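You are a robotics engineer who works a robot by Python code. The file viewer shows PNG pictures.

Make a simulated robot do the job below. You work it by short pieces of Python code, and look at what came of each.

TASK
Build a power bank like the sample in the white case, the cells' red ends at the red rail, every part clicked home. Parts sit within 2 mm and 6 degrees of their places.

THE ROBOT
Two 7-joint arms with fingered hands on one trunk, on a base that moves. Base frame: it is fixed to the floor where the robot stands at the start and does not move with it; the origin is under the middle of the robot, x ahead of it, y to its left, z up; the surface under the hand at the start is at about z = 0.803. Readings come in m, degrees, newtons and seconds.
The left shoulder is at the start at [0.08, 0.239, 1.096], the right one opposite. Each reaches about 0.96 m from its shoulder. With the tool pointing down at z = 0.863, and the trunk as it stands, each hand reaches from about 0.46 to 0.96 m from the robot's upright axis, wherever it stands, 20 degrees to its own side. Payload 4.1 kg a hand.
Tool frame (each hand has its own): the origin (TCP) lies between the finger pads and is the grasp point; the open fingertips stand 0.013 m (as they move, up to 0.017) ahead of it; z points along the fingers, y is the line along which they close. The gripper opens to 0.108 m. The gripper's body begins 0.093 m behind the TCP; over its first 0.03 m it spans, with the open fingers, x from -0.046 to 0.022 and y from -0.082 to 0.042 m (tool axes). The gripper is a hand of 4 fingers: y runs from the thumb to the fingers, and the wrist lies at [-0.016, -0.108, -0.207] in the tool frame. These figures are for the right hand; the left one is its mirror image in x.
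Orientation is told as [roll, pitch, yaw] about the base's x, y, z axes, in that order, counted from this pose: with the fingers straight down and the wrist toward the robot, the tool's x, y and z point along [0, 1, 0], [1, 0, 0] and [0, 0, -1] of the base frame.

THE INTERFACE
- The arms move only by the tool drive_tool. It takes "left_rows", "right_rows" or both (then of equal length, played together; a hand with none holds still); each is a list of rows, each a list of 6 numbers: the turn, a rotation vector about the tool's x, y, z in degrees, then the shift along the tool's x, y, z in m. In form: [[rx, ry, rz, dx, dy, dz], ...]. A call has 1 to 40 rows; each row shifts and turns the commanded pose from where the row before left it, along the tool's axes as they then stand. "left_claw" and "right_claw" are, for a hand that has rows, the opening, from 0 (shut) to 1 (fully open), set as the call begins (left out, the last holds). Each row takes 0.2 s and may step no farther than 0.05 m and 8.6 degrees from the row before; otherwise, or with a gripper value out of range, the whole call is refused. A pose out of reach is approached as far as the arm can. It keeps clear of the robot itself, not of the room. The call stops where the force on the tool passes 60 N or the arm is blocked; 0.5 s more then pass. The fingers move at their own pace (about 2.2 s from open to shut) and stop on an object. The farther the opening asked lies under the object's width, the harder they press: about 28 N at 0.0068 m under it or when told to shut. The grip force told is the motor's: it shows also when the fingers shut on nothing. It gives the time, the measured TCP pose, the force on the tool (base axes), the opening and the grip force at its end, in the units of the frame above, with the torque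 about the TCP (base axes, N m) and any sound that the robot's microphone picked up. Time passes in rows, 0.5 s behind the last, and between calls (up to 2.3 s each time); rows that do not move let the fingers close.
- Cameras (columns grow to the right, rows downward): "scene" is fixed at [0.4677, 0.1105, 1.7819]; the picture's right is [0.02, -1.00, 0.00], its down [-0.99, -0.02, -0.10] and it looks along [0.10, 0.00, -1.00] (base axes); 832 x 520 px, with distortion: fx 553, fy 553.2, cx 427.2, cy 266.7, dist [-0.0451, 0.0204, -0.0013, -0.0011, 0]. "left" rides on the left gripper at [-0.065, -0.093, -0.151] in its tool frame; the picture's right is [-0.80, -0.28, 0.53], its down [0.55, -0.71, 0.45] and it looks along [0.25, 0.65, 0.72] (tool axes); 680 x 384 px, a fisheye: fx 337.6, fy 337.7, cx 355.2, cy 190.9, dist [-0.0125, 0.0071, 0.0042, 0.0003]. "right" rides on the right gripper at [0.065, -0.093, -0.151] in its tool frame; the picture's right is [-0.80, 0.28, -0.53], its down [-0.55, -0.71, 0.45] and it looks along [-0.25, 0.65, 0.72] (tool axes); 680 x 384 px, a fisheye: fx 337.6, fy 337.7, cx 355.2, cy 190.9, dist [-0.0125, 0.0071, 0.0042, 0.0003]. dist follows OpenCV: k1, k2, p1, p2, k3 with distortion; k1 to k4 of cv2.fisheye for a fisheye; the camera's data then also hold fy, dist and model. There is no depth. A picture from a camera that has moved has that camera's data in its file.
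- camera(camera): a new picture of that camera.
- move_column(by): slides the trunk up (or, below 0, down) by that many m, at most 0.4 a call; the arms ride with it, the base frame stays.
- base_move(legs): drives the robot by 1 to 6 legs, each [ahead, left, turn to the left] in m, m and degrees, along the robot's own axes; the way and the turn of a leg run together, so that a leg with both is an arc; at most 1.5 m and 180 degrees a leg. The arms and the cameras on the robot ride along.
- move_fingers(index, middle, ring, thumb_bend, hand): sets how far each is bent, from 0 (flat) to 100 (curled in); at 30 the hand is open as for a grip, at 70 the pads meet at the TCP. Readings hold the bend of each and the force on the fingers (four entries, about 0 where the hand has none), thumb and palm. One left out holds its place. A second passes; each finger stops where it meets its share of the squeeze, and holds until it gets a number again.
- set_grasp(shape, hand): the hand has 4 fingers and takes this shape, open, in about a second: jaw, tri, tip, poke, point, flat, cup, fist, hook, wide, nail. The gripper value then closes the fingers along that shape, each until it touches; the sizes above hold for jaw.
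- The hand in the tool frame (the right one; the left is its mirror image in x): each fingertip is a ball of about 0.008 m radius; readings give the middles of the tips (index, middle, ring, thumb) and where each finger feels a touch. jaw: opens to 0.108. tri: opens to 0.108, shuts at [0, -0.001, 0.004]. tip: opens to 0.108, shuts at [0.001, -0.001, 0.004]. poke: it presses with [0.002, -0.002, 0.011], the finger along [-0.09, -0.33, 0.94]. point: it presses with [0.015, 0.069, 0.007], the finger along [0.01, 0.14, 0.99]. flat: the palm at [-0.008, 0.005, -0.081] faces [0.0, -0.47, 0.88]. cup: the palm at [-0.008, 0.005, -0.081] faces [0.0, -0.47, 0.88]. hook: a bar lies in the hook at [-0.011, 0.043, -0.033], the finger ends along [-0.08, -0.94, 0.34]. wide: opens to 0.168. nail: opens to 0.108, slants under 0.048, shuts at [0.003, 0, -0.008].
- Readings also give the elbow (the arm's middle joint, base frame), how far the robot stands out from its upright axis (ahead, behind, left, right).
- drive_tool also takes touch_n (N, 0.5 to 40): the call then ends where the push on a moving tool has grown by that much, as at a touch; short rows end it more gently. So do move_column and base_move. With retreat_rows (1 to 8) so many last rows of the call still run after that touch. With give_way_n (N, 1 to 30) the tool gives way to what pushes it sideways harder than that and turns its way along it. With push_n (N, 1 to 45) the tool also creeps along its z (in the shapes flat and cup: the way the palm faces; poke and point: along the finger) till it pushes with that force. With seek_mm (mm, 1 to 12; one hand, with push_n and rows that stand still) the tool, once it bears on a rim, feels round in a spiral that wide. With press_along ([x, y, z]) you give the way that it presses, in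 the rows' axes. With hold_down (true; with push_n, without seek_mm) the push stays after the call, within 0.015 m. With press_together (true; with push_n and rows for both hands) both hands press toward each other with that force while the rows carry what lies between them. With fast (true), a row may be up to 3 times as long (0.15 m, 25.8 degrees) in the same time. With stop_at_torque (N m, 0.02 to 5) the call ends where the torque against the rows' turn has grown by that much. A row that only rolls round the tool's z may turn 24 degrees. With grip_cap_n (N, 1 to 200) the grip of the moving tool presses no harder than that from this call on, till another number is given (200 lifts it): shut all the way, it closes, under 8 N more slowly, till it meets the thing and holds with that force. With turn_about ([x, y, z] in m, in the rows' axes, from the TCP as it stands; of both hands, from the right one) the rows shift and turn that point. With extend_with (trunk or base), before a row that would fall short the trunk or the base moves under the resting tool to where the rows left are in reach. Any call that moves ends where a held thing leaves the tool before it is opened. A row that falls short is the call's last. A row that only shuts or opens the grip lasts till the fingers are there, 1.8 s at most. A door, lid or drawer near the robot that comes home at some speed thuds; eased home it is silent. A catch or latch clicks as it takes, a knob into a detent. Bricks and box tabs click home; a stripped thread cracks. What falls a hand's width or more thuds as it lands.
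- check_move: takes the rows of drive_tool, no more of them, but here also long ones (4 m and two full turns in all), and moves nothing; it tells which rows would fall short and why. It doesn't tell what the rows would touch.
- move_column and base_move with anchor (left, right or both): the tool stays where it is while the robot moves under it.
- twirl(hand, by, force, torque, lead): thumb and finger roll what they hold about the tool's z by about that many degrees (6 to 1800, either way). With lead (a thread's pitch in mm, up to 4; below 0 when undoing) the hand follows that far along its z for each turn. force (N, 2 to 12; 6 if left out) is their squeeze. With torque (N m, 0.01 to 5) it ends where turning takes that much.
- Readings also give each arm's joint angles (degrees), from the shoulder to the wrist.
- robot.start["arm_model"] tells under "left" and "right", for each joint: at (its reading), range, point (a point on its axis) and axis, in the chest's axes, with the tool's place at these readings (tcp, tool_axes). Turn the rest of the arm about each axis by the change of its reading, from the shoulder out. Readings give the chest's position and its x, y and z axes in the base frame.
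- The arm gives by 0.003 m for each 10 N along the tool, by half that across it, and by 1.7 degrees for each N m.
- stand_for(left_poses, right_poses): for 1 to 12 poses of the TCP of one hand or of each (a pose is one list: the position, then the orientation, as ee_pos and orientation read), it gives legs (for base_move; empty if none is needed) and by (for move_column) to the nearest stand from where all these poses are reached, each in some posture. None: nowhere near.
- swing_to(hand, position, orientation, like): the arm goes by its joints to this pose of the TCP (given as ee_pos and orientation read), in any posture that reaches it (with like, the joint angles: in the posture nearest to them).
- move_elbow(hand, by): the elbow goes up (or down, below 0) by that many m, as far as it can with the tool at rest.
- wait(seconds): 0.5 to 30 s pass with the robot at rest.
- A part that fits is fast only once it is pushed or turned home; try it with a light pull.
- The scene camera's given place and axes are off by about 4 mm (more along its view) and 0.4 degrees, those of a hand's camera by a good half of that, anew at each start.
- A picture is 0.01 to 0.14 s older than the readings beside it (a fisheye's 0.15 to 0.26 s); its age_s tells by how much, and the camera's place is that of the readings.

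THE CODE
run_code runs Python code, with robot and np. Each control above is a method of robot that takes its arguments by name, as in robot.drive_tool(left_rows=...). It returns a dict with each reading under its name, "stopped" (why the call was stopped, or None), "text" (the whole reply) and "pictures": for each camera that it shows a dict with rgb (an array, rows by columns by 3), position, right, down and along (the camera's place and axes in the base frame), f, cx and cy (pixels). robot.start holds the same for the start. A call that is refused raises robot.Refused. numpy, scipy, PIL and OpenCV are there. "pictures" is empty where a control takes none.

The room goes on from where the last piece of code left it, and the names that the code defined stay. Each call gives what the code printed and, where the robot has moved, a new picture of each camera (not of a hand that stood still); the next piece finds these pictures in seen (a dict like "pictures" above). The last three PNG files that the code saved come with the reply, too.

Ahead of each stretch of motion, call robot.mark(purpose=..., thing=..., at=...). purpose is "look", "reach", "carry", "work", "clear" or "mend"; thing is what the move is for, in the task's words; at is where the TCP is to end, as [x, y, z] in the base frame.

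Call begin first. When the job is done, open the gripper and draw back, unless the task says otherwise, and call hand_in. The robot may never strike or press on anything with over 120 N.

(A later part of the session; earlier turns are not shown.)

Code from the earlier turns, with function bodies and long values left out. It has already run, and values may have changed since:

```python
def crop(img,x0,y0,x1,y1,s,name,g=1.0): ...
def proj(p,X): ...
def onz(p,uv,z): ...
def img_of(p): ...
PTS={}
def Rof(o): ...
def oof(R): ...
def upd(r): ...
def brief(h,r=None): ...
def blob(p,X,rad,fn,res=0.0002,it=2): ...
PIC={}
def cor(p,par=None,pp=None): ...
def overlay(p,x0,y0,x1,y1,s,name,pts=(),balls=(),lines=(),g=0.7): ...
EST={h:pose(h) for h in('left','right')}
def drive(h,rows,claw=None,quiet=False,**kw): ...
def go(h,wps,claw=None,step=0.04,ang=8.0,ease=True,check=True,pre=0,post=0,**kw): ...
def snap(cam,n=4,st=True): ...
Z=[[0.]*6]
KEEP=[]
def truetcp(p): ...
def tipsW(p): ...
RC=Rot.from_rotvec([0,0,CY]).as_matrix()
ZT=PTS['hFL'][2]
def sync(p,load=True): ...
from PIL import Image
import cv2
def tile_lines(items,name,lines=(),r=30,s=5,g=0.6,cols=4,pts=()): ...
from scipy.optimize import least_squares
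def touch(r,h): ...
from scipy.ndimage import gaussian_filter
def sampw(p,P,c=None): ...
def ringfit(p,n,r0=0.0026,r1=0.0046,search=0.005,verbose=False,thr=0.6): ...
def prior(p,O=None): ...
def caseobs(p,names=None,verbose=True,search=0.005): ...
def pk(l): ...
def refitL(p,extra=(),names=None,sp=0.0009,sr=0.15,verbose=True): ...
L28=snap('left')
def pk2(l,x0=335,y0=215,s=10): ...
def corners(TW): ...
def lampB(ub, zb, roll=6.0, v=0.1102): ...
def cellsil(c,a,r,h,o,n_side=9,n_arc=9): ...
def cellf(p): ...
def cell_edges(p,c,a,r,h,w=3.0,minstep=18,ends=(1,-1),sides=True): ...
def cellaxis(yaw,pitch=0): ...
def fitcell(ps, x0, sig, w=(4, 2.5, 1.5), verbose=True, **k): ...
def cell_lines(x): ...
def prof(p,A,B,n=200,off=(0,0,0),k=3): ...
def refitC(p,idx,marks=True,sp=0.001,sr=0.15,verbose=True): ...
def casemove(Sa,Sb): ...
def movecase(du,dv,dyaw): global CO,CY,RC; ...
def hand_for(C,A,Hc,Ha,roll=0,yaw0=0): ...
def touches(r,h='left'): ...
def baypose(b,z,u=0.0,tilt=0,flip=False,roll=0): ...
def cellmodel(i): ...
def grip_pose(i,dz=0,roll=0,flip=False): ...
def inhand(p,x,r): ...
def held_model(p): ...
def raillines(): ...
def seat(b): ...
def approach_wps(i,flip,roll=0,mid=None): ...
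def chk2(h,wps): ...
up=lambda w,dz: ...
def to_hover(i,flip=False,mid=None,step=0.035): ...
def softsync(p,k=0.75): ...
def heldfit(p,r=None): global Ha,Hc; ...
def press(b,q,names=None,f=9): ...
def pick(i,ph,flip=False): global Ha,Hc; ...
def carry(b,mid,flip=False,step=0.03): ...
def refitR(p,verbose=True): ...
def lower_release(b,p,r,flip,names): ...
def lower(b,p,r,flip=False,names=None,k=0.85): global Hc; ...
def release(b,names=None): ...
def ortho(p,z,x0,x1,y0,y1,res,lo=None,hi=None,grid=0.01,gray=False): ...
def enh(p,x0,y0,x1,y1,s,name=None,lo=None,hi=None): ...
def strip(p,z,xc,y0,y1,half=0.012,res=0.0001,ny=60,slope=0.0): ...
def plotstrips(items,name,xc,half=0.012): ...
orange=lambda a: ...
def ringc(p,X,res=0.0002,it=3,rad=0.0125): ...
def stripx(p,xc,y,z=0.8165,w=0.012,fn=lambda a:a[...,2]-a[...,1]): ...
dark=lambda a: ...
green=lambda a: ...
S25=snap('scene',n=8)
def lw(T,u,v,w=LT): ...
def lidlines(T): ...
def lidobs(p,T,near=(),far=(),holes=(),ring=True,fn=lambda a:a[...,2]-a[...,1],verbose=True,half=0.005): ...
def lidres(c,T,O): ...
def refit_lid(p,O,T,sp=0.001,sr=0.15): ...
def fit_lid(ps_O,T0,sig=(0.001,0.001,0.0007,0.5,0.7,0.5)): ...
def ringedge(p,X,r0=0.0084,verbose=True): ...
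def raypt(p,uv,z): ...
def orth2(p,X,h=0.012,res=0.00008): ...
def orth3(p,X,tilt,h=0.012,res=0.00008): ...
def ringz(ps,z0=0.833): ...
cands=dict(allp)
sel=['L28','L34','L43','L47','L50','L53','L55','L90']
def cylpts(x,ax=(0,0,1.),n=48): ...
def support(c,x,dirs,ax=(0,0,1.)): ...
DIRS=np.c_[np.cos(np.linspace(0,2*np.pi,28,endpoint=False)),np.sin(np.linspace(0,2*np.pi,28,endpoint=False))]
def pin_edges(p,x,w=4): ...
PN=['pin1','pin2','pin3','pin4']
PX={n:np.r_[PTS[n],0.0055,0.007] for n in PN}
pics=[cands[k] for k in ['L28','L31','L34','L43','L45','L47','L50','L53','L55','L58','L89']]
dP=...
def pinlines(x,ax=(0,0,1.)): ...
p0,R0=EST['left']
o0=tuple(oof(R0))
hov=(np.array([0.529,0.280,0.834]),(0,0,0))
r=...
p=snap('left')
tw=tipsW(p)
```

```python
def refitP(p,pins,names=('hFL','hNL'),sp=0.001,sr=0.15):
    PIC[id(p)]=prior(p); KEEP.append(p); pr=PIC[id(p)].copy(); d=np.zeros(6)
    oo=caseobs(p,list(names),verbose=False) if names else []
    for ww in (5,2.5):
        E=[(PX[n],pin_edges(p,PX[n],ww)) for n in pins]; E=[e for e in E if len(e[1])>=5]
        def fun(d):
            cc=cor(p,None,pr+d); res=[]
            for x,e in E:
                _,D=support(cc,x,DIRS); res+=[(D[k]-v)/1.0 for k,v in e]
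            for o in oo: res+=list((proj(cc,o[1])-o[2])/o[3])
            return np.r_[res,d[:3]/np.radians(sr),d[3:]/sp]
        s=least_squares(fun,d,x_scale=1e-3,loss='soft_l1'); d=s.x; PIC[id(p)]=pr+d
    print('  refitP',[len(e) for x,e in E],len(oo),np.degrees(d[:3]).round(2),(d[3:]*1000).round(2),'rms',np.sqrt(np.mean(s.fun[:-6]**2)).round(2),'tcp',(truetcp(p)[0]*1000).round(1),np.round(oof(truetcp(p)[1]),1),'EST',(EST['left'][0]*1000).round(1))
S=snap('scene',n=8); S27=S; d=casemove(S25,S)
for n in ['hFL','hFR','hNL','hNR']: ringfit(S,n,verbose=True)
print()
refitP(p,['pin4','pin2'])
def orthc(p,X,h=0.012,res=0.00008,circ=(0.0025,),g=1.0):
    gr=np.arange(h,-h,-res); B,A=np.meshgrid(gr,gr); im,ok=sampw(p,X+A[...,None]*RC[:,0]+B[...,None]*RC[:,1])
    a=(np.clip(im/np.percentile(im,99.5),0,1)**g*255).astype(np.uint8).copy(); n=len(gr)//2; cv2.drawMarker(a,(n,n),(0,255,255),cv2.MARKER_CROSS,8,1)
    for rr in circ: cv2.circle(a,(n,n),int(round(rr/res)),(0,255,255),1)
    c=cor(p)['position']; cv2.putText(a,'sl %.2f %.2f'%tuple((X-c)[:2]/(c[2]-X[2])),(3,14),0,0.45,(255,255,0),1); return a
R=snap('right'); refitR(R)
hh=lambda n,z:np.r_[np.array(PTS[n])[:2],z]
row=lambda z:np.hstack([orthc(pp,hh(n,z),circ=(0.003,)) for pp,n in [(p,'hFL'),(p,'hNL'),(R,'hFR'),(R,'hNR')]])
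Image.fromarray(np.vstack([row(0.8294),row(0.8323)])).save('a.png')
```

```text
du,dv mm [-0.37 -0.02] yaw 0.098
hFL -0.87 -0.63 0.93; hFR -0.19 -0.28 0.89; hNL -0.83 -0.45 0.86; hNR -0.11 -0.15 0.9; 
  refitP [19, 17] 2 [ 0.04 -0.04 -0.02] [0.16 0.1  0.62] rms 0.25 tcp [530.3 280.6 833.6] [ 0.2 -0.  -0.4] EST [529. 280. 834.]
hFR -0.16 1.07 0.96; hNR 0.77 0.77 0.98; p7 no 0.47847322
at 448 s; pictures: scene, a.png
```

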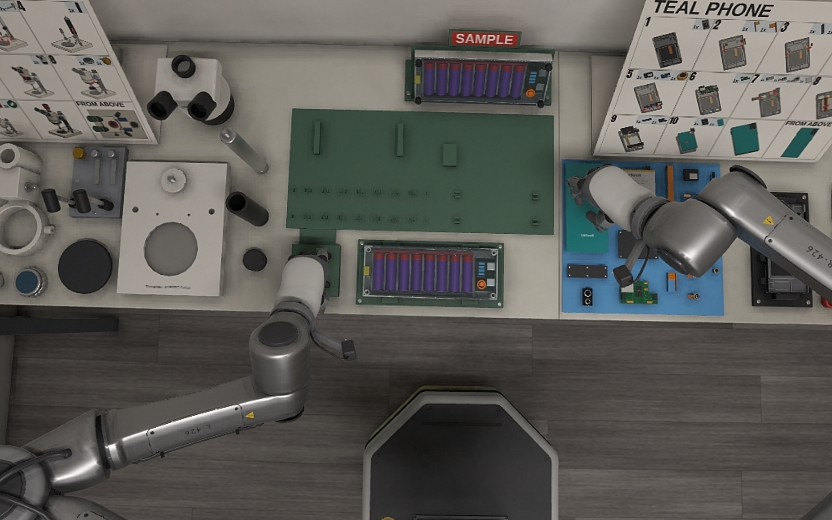

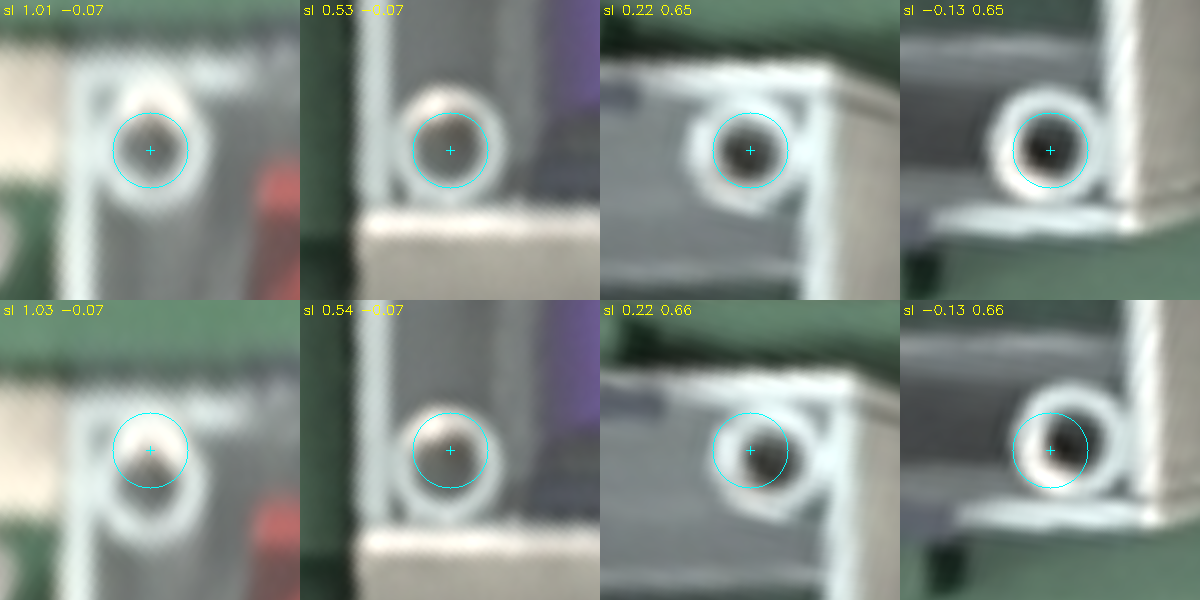

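```python
movecase(0.0,0.00005,np.radians(0.11))
sync(p)
PH=np.array([-0.0013,0.0])
def pinpose(n,z,o=(0,0,0)): return (np.r_[PX[n][:2],z]-Rof(o)@np.r_[PH,0],o)
r=go('left',[pinpose('pin4',0.826),pinpose('pin4',0.8195)],step=0.005,touch_n=3); touch(r,'left')
p=snap('left'); L92=p; refitP(p,['pin4','pin2'])
tw=tipsW(p); print(((tw[[0,3]]-PX['pin4'][:3])*1000).round(1))
overlay(p,310,170,420,330,6,'a.png',lines=sum([pinlines(PX[n]) for n in PN],[]),balls=[(tw[i],0.008) for i in (0,3)],g=0.5)
```

```text
t=450.1 left pos [527.4 280.4 819.2] ori [0.1, -0.2, 0.2] F [0.9, 0.0, 0.4] T [-0.02, 0.01, 0.03] w 0.0226 grip 0.1 ff [0.0, 0.0, 0.1, 0.0, 0.0, 0.1] stopped None
   | left joints allow a turn about the tool's z of: [50.0, -80.0]
['left_fingertips: [[-0.0016, 0.0191, -0.0079], [0.0093, -0.0039, -0.0516], [0.0273, -0.0076, -0.0601], [0.0001, -0.0191, -0.0087]]']
  refitP [21, 13] 2 [ 0.06 -0.03 -0.03] [ 0.05 -0.03 -0.46] rms 0.3 tcp [528.7 278.9 819.2] [ 0.2 -0.1  0.1] EST [529.  279.5 819.5]
[[ 18.8  -0.9   3.7]
 [-19.4   0.7   4.4]]
at 451 s; pictures: scene, left, a.png
```

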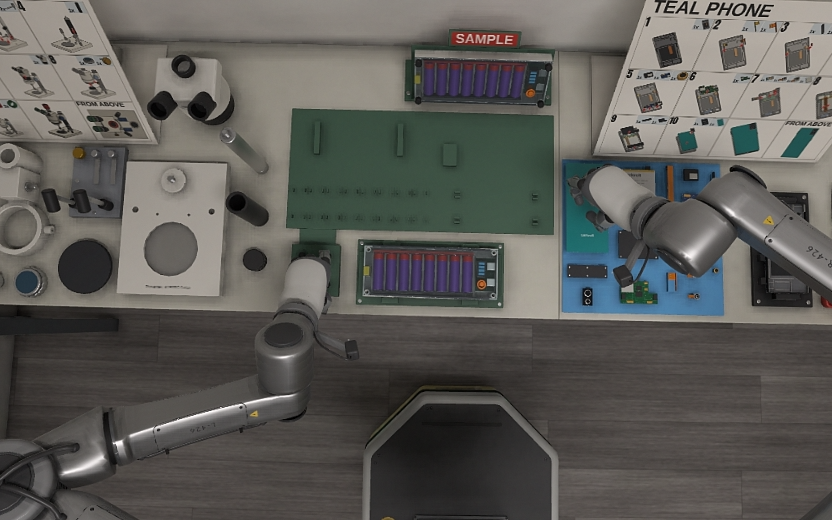

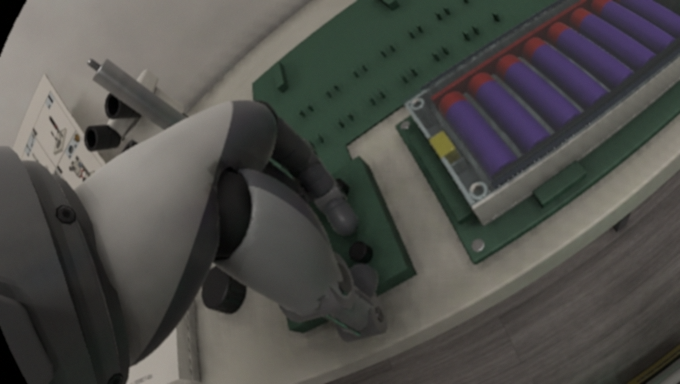

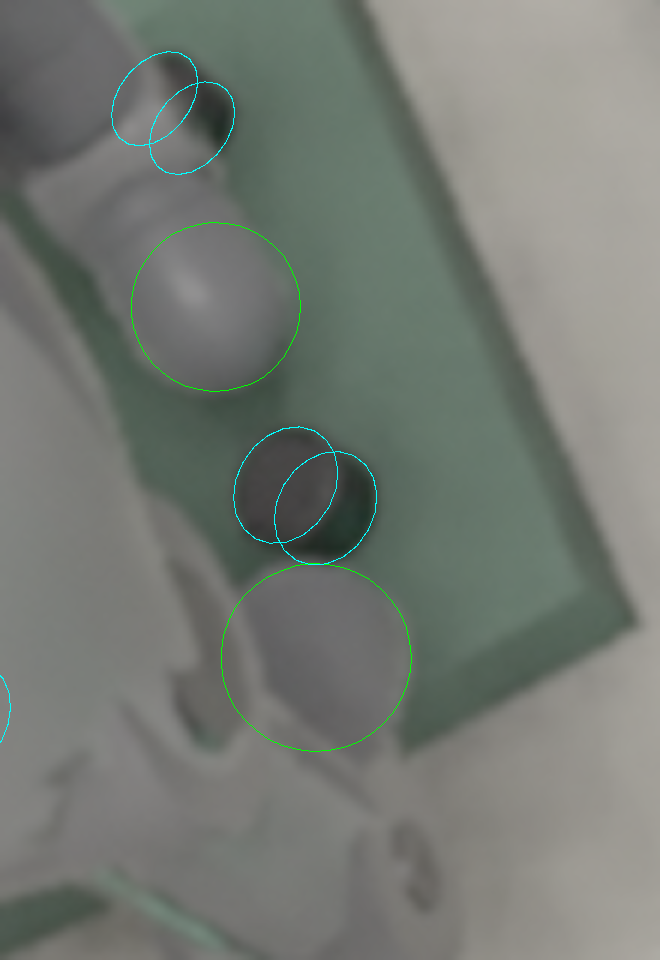

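```python
r=drive('left',Z*3,push_n=3); touch(r,'left')
r=drive('left',Z,claw=0.0,grip_cap_n=6,push_n=3); touch(r,'left')
p=snap('left'); L93=p; refitP(p,[])
tw=tipsW(p); print(((tw[[0,3]]-PX['pin4'][:3])*1000).round(1))
overlay(p,310,170,420,330,6,'a.png',lines=sum([pinlines(PX[n]) for n in PN],[]),balls=[(tw[i],0.008) for i in (0,3)],g=0.5)
```

```text
t=451.7 left pos [526.1 278.3 815.7] ori [0.1, -0.2, 0.2] F [-0.4, 0.0, -0.5] T [-0.01, 0.01, 0.03] w 0.0226 grip 0.1 ff [0.0, 0.0, 0.0, 0.1, 0.0, 0.0] stopped None
   | left joints allow a turn about the tool's z of: [50.0, -80.0]
['left_fingertips: [[-0.0016, 0.0191, -0.0079], [0.0093, -0.0039, -0.0516], [0.0273, -0.0076, -0.0601], [0.0001, -0.0191, -0.0087]]']
t=453.6 left pos [528.5 278.3 814.4] ori [0.1, -0.2, 0.2] F [0.9, 0.1, 3.1] T [0.02, -0.02, 0.02] w 0.0076 grip 6.1 ff [5.8, 0.0, 0.0, 0.0, 5.8, 0.0] stopped None
   | left joints allow a turn about the tool's z of: [50.0, -80.0]
['left_fingertips: [[-0.0028, 0.0103, -0.0077], [0.0092, -0.0041, -0.0616], [0.0274, -0.0064, -0.0686], [-0.0021, -0.0104, -0.0081]]', 'left_touch: [[-0.0021, 0.0055, -0.007], -, -, [-0.0015, -0.0053, -0.0068]]']
  refitP [] 2 [-0.01 -0.04  0.07] [-0.8   1.08  0.31] rms 0.58 tcp [528.9 278.1 815.1] [ 0.2 -0.1  0.2] EST [528.5 278.3 814.4]
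[[ 10.2  -2.9  -0.7]
 [-10.5  -2.3  -0.3]]
at 454 s; pictures: scene, left, a.png
```

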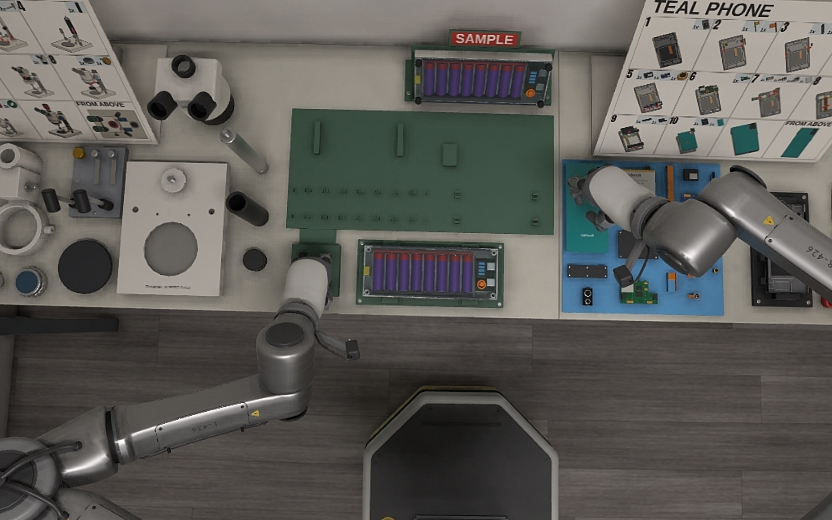

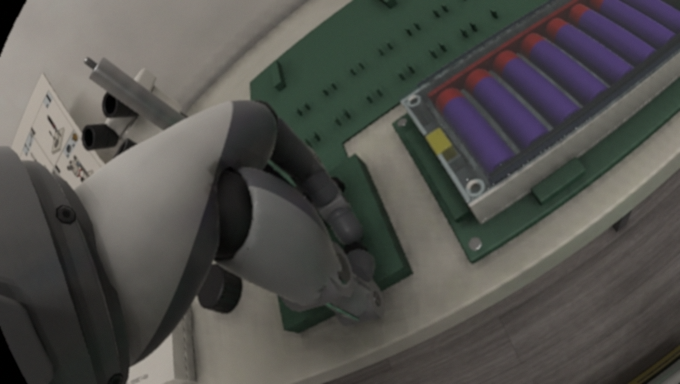

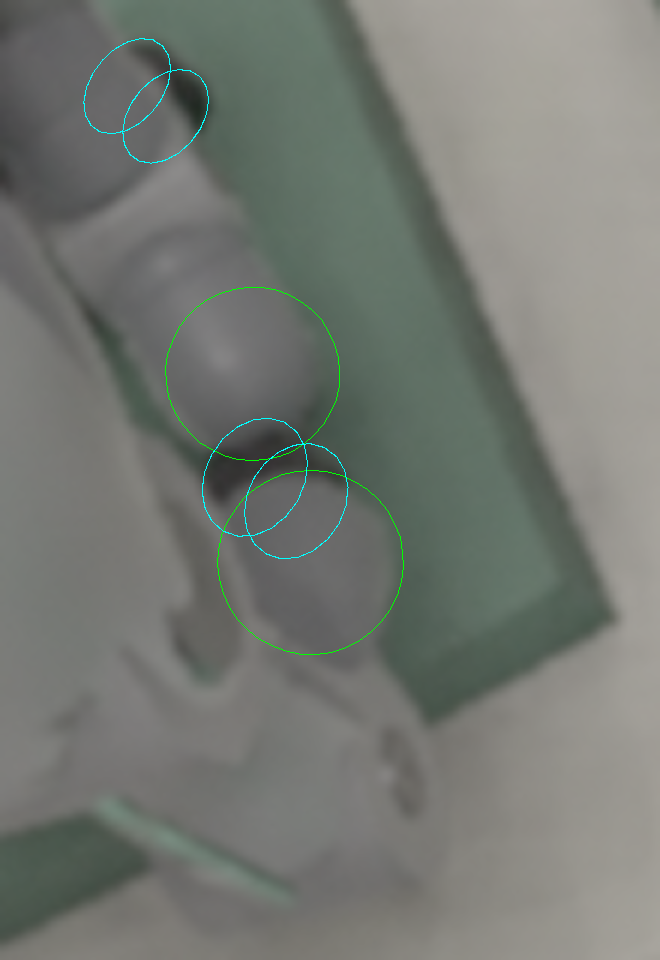

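```python
sync(p,load=False)
r=drive('left',Z+[[0,0,0,0.0011,0,-0.0005],[0,0,0,0.0011,0,0]],claw=0.15); touch(r,'left')
p=snap('left'); L94=p; refitP(p,['pin4'])
tw=tipsW(p); print(((tw[[0,3]]-PX['pin4'][:3])*1000).round(1)); tt=truetcp(p); print('pin in tool',(tt[1].T@(PX['pin4'][:3]-tt[0])*1000).round(1))
overlay(p,310,170,420,330,6,'a.png',lines=sum([pinlines(PX[n]) for n in PN],[]),balls=[(tw[i],0.008) for i in (0,3)],g=0.5)
```

```text
t=456.0 left pos [527.1 281.5 815. ] ori [0.1, -0.2, 0.2] F [0.7, 0.1, 0.7] T [0.01, -0.01, 0.01] w 0.0164 grip 0.1 ff [0.3, 0.1, 0.1, 0.0, 0.1, 0.0] stopped None
   | left joints allow a turn about the tool's z of: [50.0, -80.0]
['left_fingertips: [[-0.0021, 0.0163, -0.0067], [0.0083, -0.0037, -0.0607], [0.0268, -0.0068, -0.0695], [-0.0016, -0.0161, -0.0094]]']
  refitP [15] 2 [ 0.04 -0.04  0.  ] [ 0.68  0.26 -0.43] rms 0.64 tcp [529.  280.5 814.9] [ 0.2 -0.1  0.2] EST [528.9 280.3 815.6]
[[ 15.5   0.5  -0.8]
 [-16.1   0.6   0.7]]
pin in tool [-2.2  0.  -8.6]
at 457 s; pictures: scene, left, a.png
```

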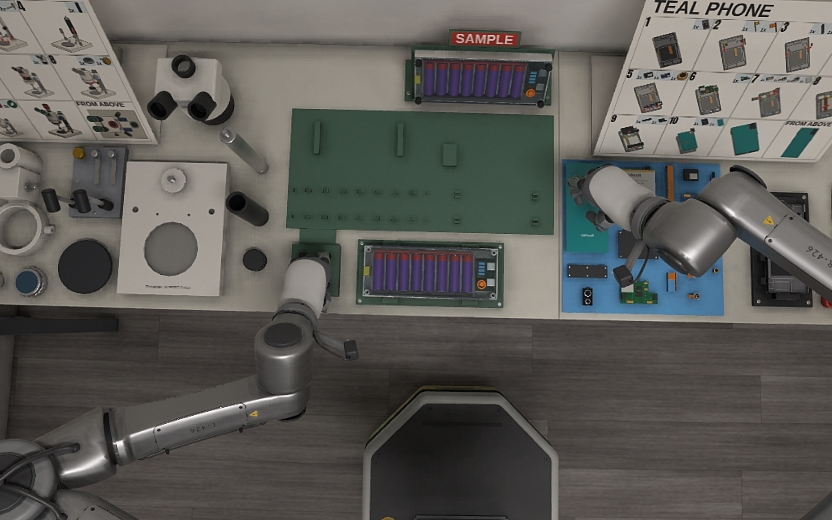

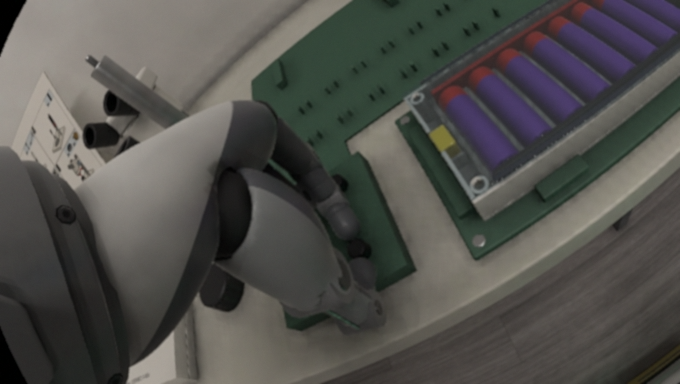

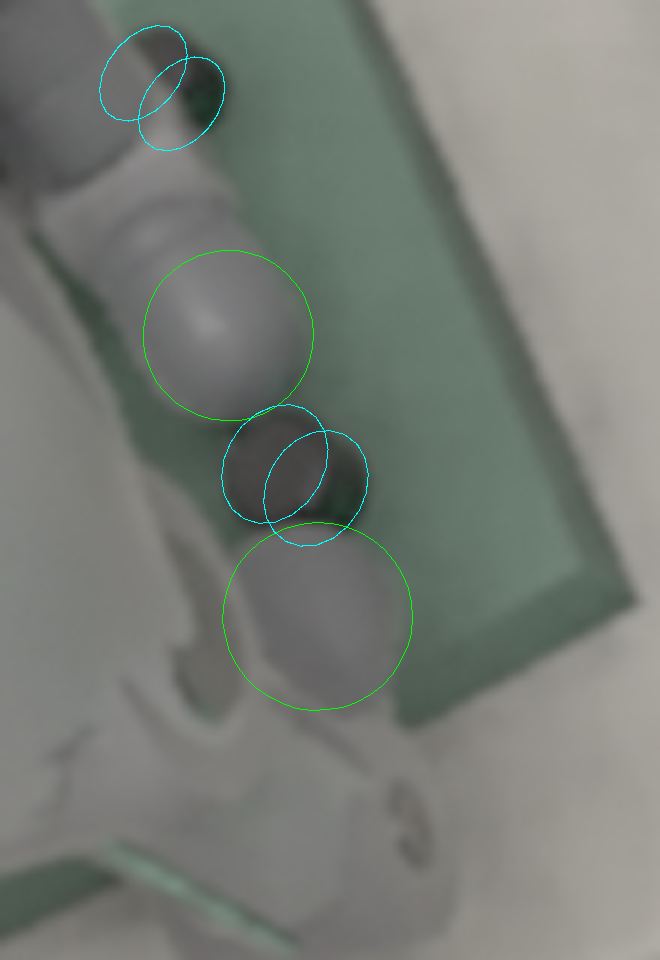

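```python
sync(p,load=False); tt=truetcp(p); PIN_T=tt[1].T@(PX['pin4'][:3]-tt[0])
r=drive('left',Z,claw=0.0,grip_cap_n=7); touch(r,'left')
robot.mark(purpose='carry',thing='pin',at=[float(x) for x in hh('hNL',0.833)])
r=drive('left',[[0,0,0,0,0,-0.004],[0,0,0,0,0,-0.006],[0,0,0,0,0,-0.008],[0,0,0,0,0,-0.008],[0,0,0,0,0,-0.008]]); touch(r,'left')
p=snap('left'); L95=p; refitP(p,['pin2'])
tt=truetcp(p); tw=tipsW(p); xh=np.r_[tt[0]+tt[1]@PIN_T,0.0056,0.007]
overlay(p,320,190,420,320,8,'a.png',lines=pinlines(xh)+pinlines(np.r_[xh[:3]-[0,0,0.007],0.002,0.010]),g=0.5)
crop(img_of(p),320,190,420,320,8,'b.png',g=0.5)
```

```text
t=457.4 left pos [527.1 281.4 814.9] ori [0.1, -0.2, 0.2] F [0.5, 0.0, 1.3] T [0.01, -0.02, -0.02] w 0.0081 grip 3.6 ff [4.4, 0.0, 0.1, 0.2, 4.3, 0.0] stopped None
   | left joints allow a turn about the tool's z of: [50.0, -80.0]
['left_fingertips: [[-0.0023, 0.0115, -0.0087], [0.0089, -0.0043, -0.0538], [0.0267, -0.0082, -0.062], [-0.0019, -0.0122, -0.009]]', 'left_touch: [[-0.0027, 0.0057, -0.0065], -, -, [-0.0035, -0.0057, -0.0069]]']
t=458.9 left pos [526.7 280.7 848.2] ori [0.1, -0.2, 0.2] F [0.6, -0.3, -0.2] T [0.0, 0.01, -0.02] w 0.0099 grip 3.2 ff [2.5, 0.0, 0.0, 0.1, 2.2, 0.0] stopped None
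   | left joints allow a turn about the tool's z of: [50.0, -80.0]
['left_fingertips: [[-0.0023, 0.0115, -0.0087], [0.0094, -0.0031, -0.058], [0.0266, -0.0062, -0.0659], [-0.0011, -0.0129, -0.0094]]', 'left_touch: [[-0.0023, 0.006, -0.0072], -, -, [-0.0031, -0.0058, -0.0065]]']
  refitP [27] 2 [ 0.02 -0.02  0.01] [0.67 0.5  0.07] rms 0.27 tcp [528.8 280.1 848.5] [ 0.2 -0.1  0.2] EST [528.9 280.3 848.9]
at 459 s; pictures: scene, left, a.png, b.png
```

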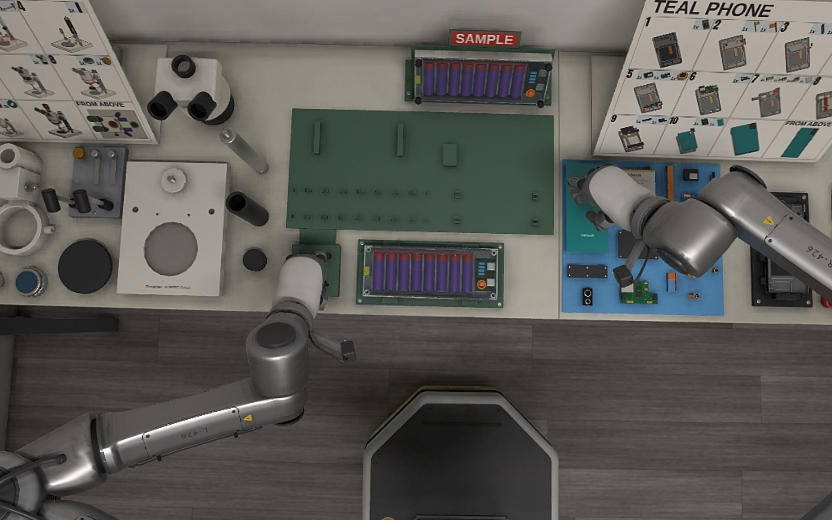

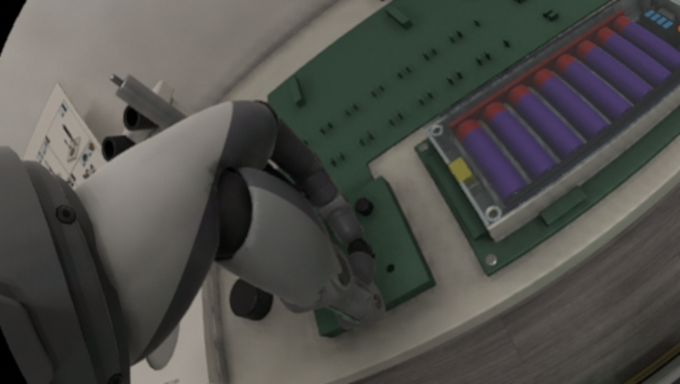

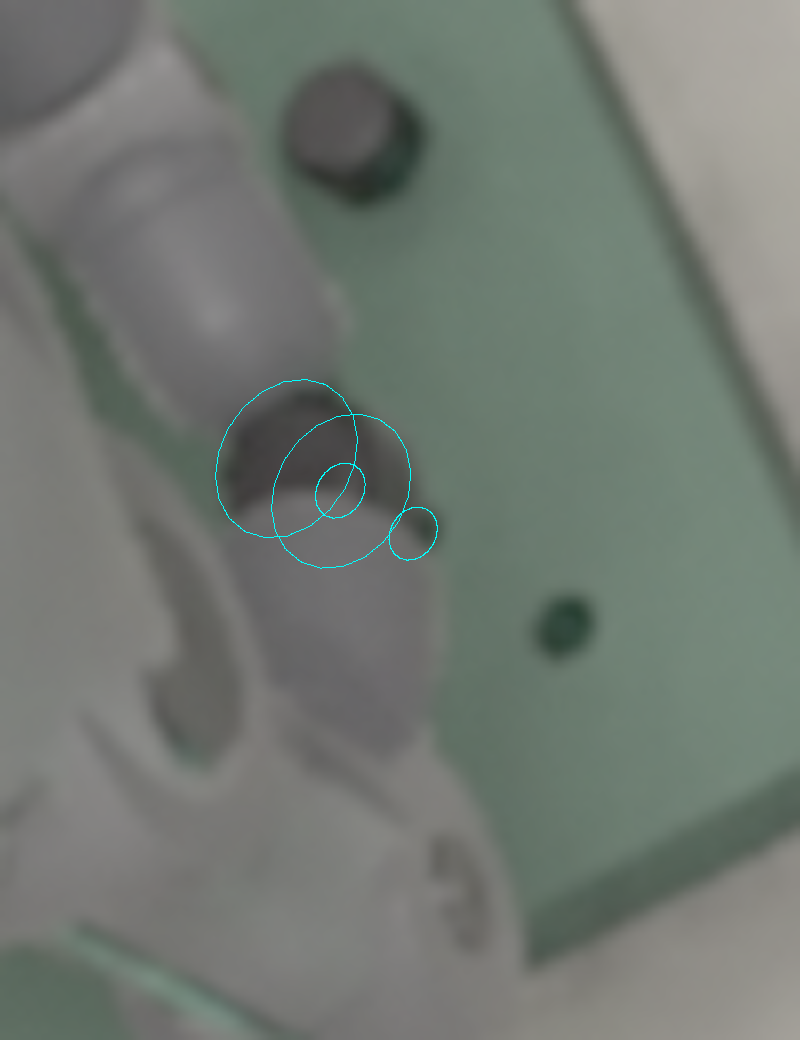

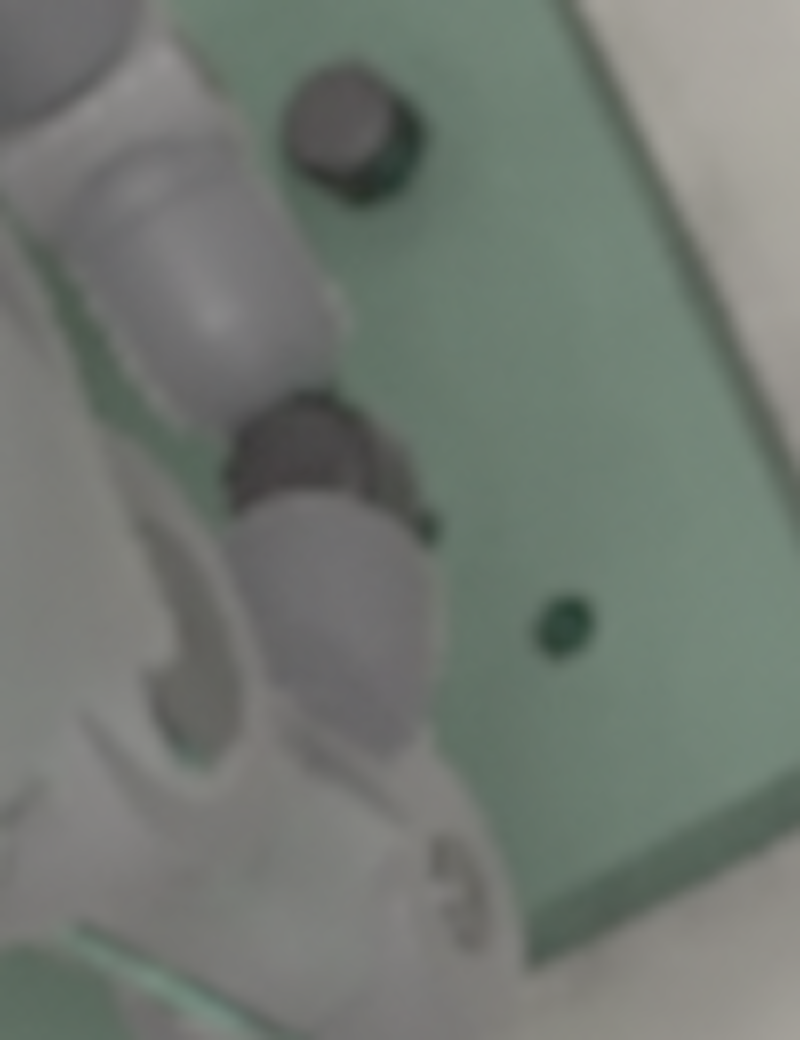

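```python
r=upd(robot.wait(seconds=0.5)); brief('left',r); touch(r,'left')
p2=snap('left',n=8); refitP(p2,['pin2'])
a=[enh(pp,335,225,390,275,10,lo=10,hi=90) for pp in (L93,L95,p2)]
Image.fromarray(np.hstack(a[1:])).save('a.png')
X=blob(p2,np.r_[PX['pin4'][:2],0.8165],0.006,lambda a:-a[...,1],it=3)[1]; print(X)
Image.fromarray(orthc(p2,X,h=0.008,res=0.00004,circ=(0.0025,))).save('b.png')
```

```text
t=460.0 left pos [526.9 280.9 848. ] ori [0.1, -0.2, 0.2] F [0.0, -0.6, 0.2] T [0.0, -0.01, -0.01] w 0.0099 grip 2.9 ff [2.5, 0.1, 0.1, 0.0, 2.2, 0.0] stopped None
['left_fingertips: [[-0.0023, 0.0115, -0.0087], [0.0094, -0.0031, -0.058], [0.0266, -0.0062, -0.0659], [-0.0011, -0.0129, -0.0094]]', 'left_touch: [[-0.0026, 0.0056, -0.0077], -, -, [-0.0027, -0.0066, -0.0066]]']
  refitP [25] 2 [ 0.02 -0.01  0.02] [ 0.66  0.42 -0.05] rms 0.26 tcp [528.8 280.  848.3] [ 0.2 -0.1  0.2] EST [528.9 280.3 848.9]
[0.5282 0.278  0.8165]
at 460 s; pictures: scene, a.png, b.png
```

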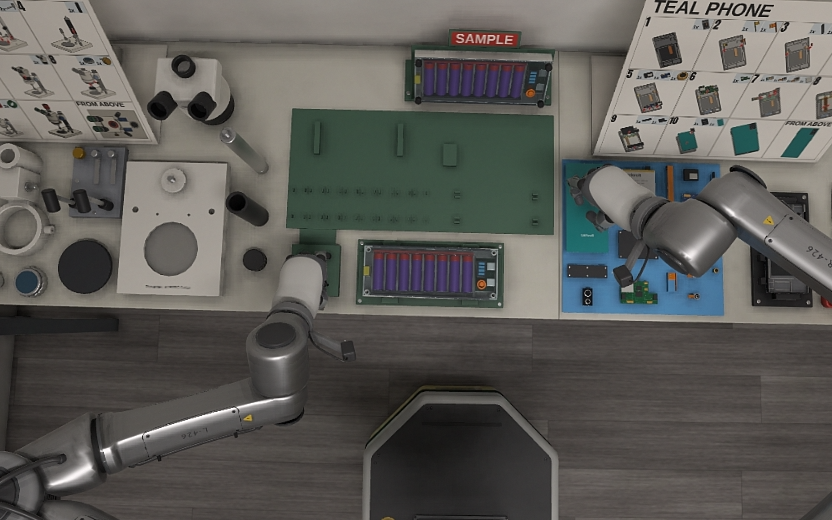

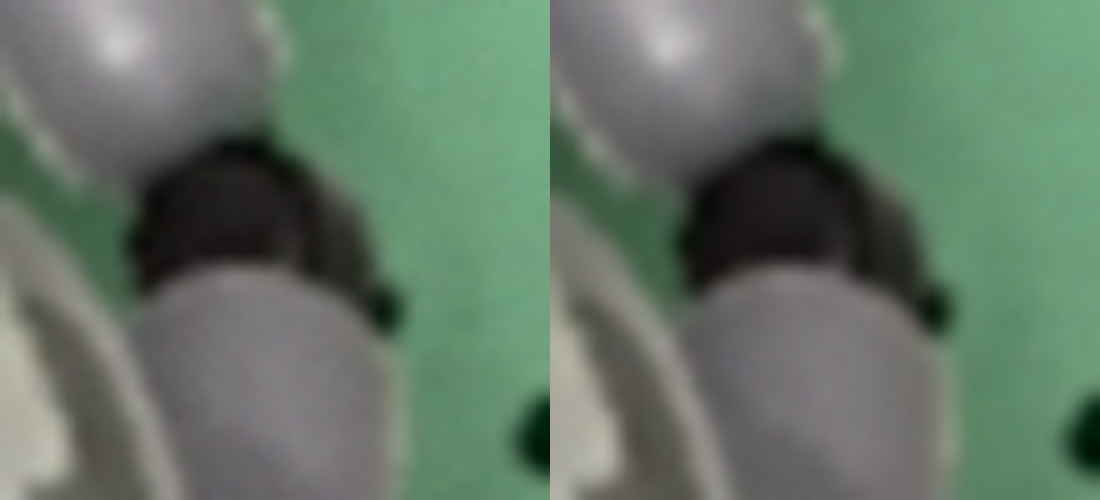

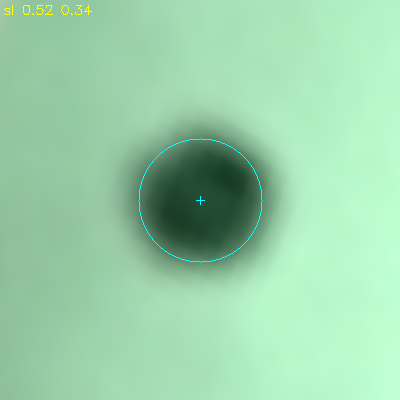

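```python
sync(p2,load=False)
HP=np.array([-0.0022,0.0,-0.0077])  # head top centre in tool
def holepose(n,ztop,o=(0,0,0),d=(0,0,0)): return (hh(n,ztop)+np.array(d)-Rof(o)@HP,o)
hv=holepose('hNR',0.8535); print(hv)
robot.mark(purpose='carry',thing='pin',at=[float(x) for x in holepose('hNR',0.842)[0]])
p0,R0=EST['left']
r=go('left',[(p0+[-0.002,-0.025,0.005],(0,0,0)),(hv[0]+[0,0.02,0.007],hv[1]),hv],step=0.03); touch(r,'left')
p=snap('left'); L96=p; refitL(p,names=['hFR','hNR'])
R=snap('right'); refitR(R); R96=R
tt=truetcp(p); top=tt[0]+tt[1]@HP; print('top rel hole',((top-hh('hNR',0.8323))*1000).round(1))
def pinmodel(top,ax=(0,0,1.),L=0.008): return pinlines(np.r_[top,0.0056,0.008],ax)+pinlines(np.r_[top-0.008*np.array(ax),0.002,L],ax)
overlay(p,325,200,425,310,8,'a.png',lines=pinmodel(top),pts=[hh('hNR',0.8323),hh('hNR',ZT)],g=0.55)
overlay(R,0,100,110,190,9,'b.png',lines=pinmodel(top),pts=[hh('hNR',0.8323),hh('hNR',ZT)],g=0.6)
```

```text
(array([ 0.5139, -0.0082,  0.8458]), (0, 0, 0))
t=462.7 left pos [513.8  94.6 856.9] ori [-0.5, -0.2, 0.2] F [0.8, -0.3, -0.3] T [-0.01, -0.01, -0.02] w 0.0 grip 4.8 ff [0.0, 0.0, 0.0, 0.0, 0.1, 0.0] stopped stopped in row 9 (left hand): the held thing left the tool; the commanded pose is now the measured one
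   | left joints allow a turn about the tool's z of: [80.0, -60.0]
   | stopped in row 9 (left hand): the held thing left the tool; the commanded pose is now the measured one
['left_fingertips: [[-0.0027, 0.0055, -0.0056], [0.0105, -0.0051, -0.0528], [0.0272, -0.0079, -0.06], [-0.0017, -0.0079, -0.0078]]']
  refitL 2 [0.01 0.01 0.02] [ 0.02  0.4  -0.12] rms 0.1 tcp [515.7  92.5 855.7] EST [513.8  94.6 856.9]
hFR 1.31 -0.25 0.98; hNR 1.96 -0.2 0.98; p7 no 0.477064

top rel hole [  1.8 100.7  31.1]
at 464 s; pictures: scene, left, a.png, b.png
```

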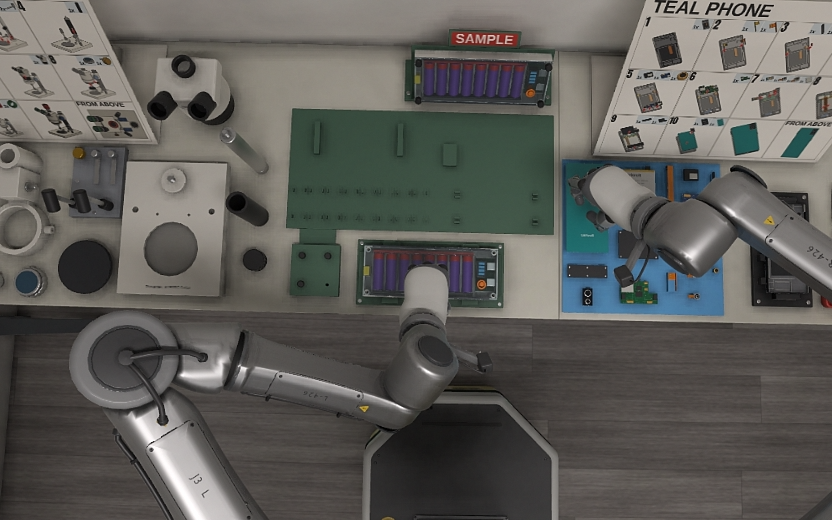

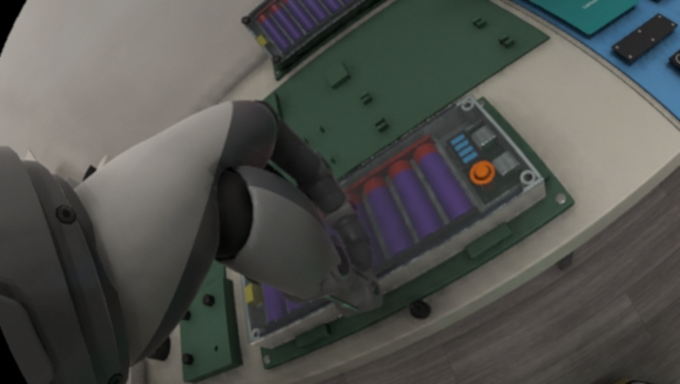

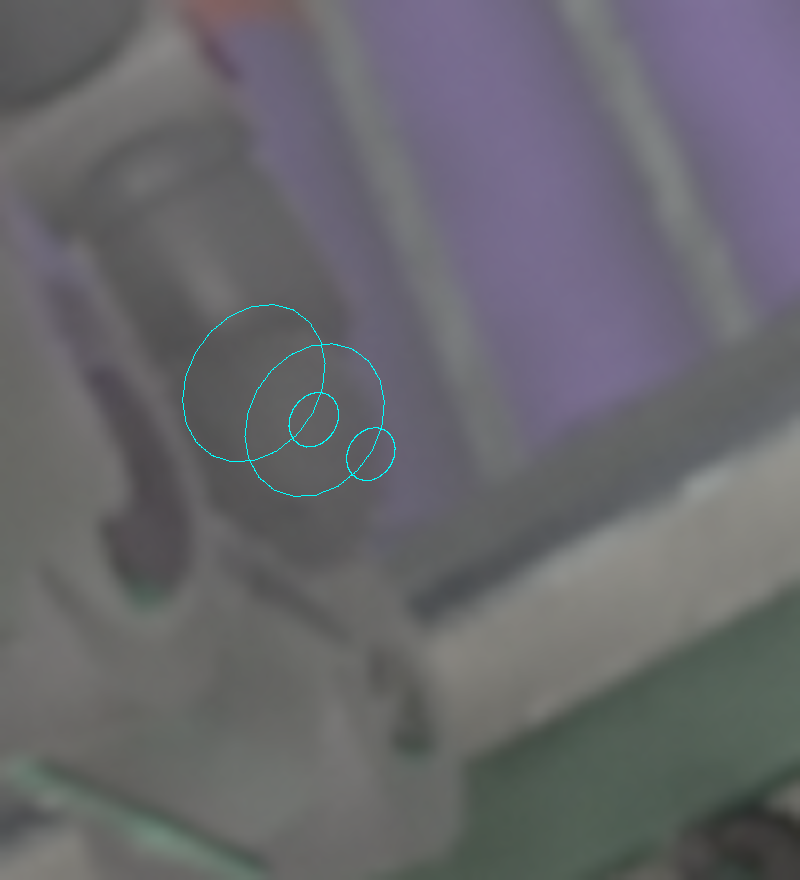

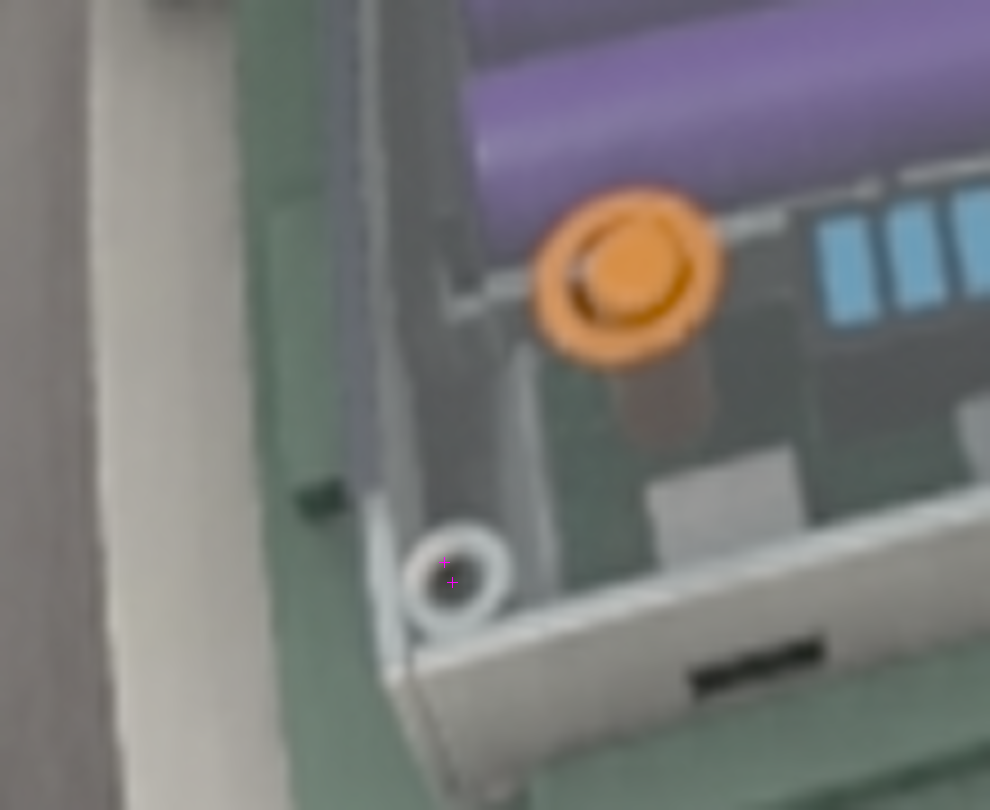

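```python
p=snap('left',n=8); L97=p; refitL(p,names=['hFR','hNR'])
R=snap('right',n=8); refitR(R); R97=R
X=onz(cor(p),(420,308),0.8085); print(X, proj(cor(R),X))
crop(img_of(p),385,275,455,345,12,'a.png',g=0.45)
crop(img_of(R),0,50,70,130,12,'b.png',g=0.55)
Image.fromarray(ortho(p,0.803,0.455,0.53,0.04,0.15,0.0001,lo=5,hi=140)).save('c.png')
```

```text
refitL 2 [0.01 0.01 0.03] [ 0.13  0.22 -0.09] rms 0.15 tcp [515.8  92.4 855.7] EST [513.8  94.6 856.9]
hFR 1.3 -0.22 0.98; hNR 1.94 -0.2 0.98; p7 no 0.46645752

[0.4873 0.0866 0.8085] [18.0527 88.9738]
at 465 s; pictures: scene, a.png, b.png, c.png
```

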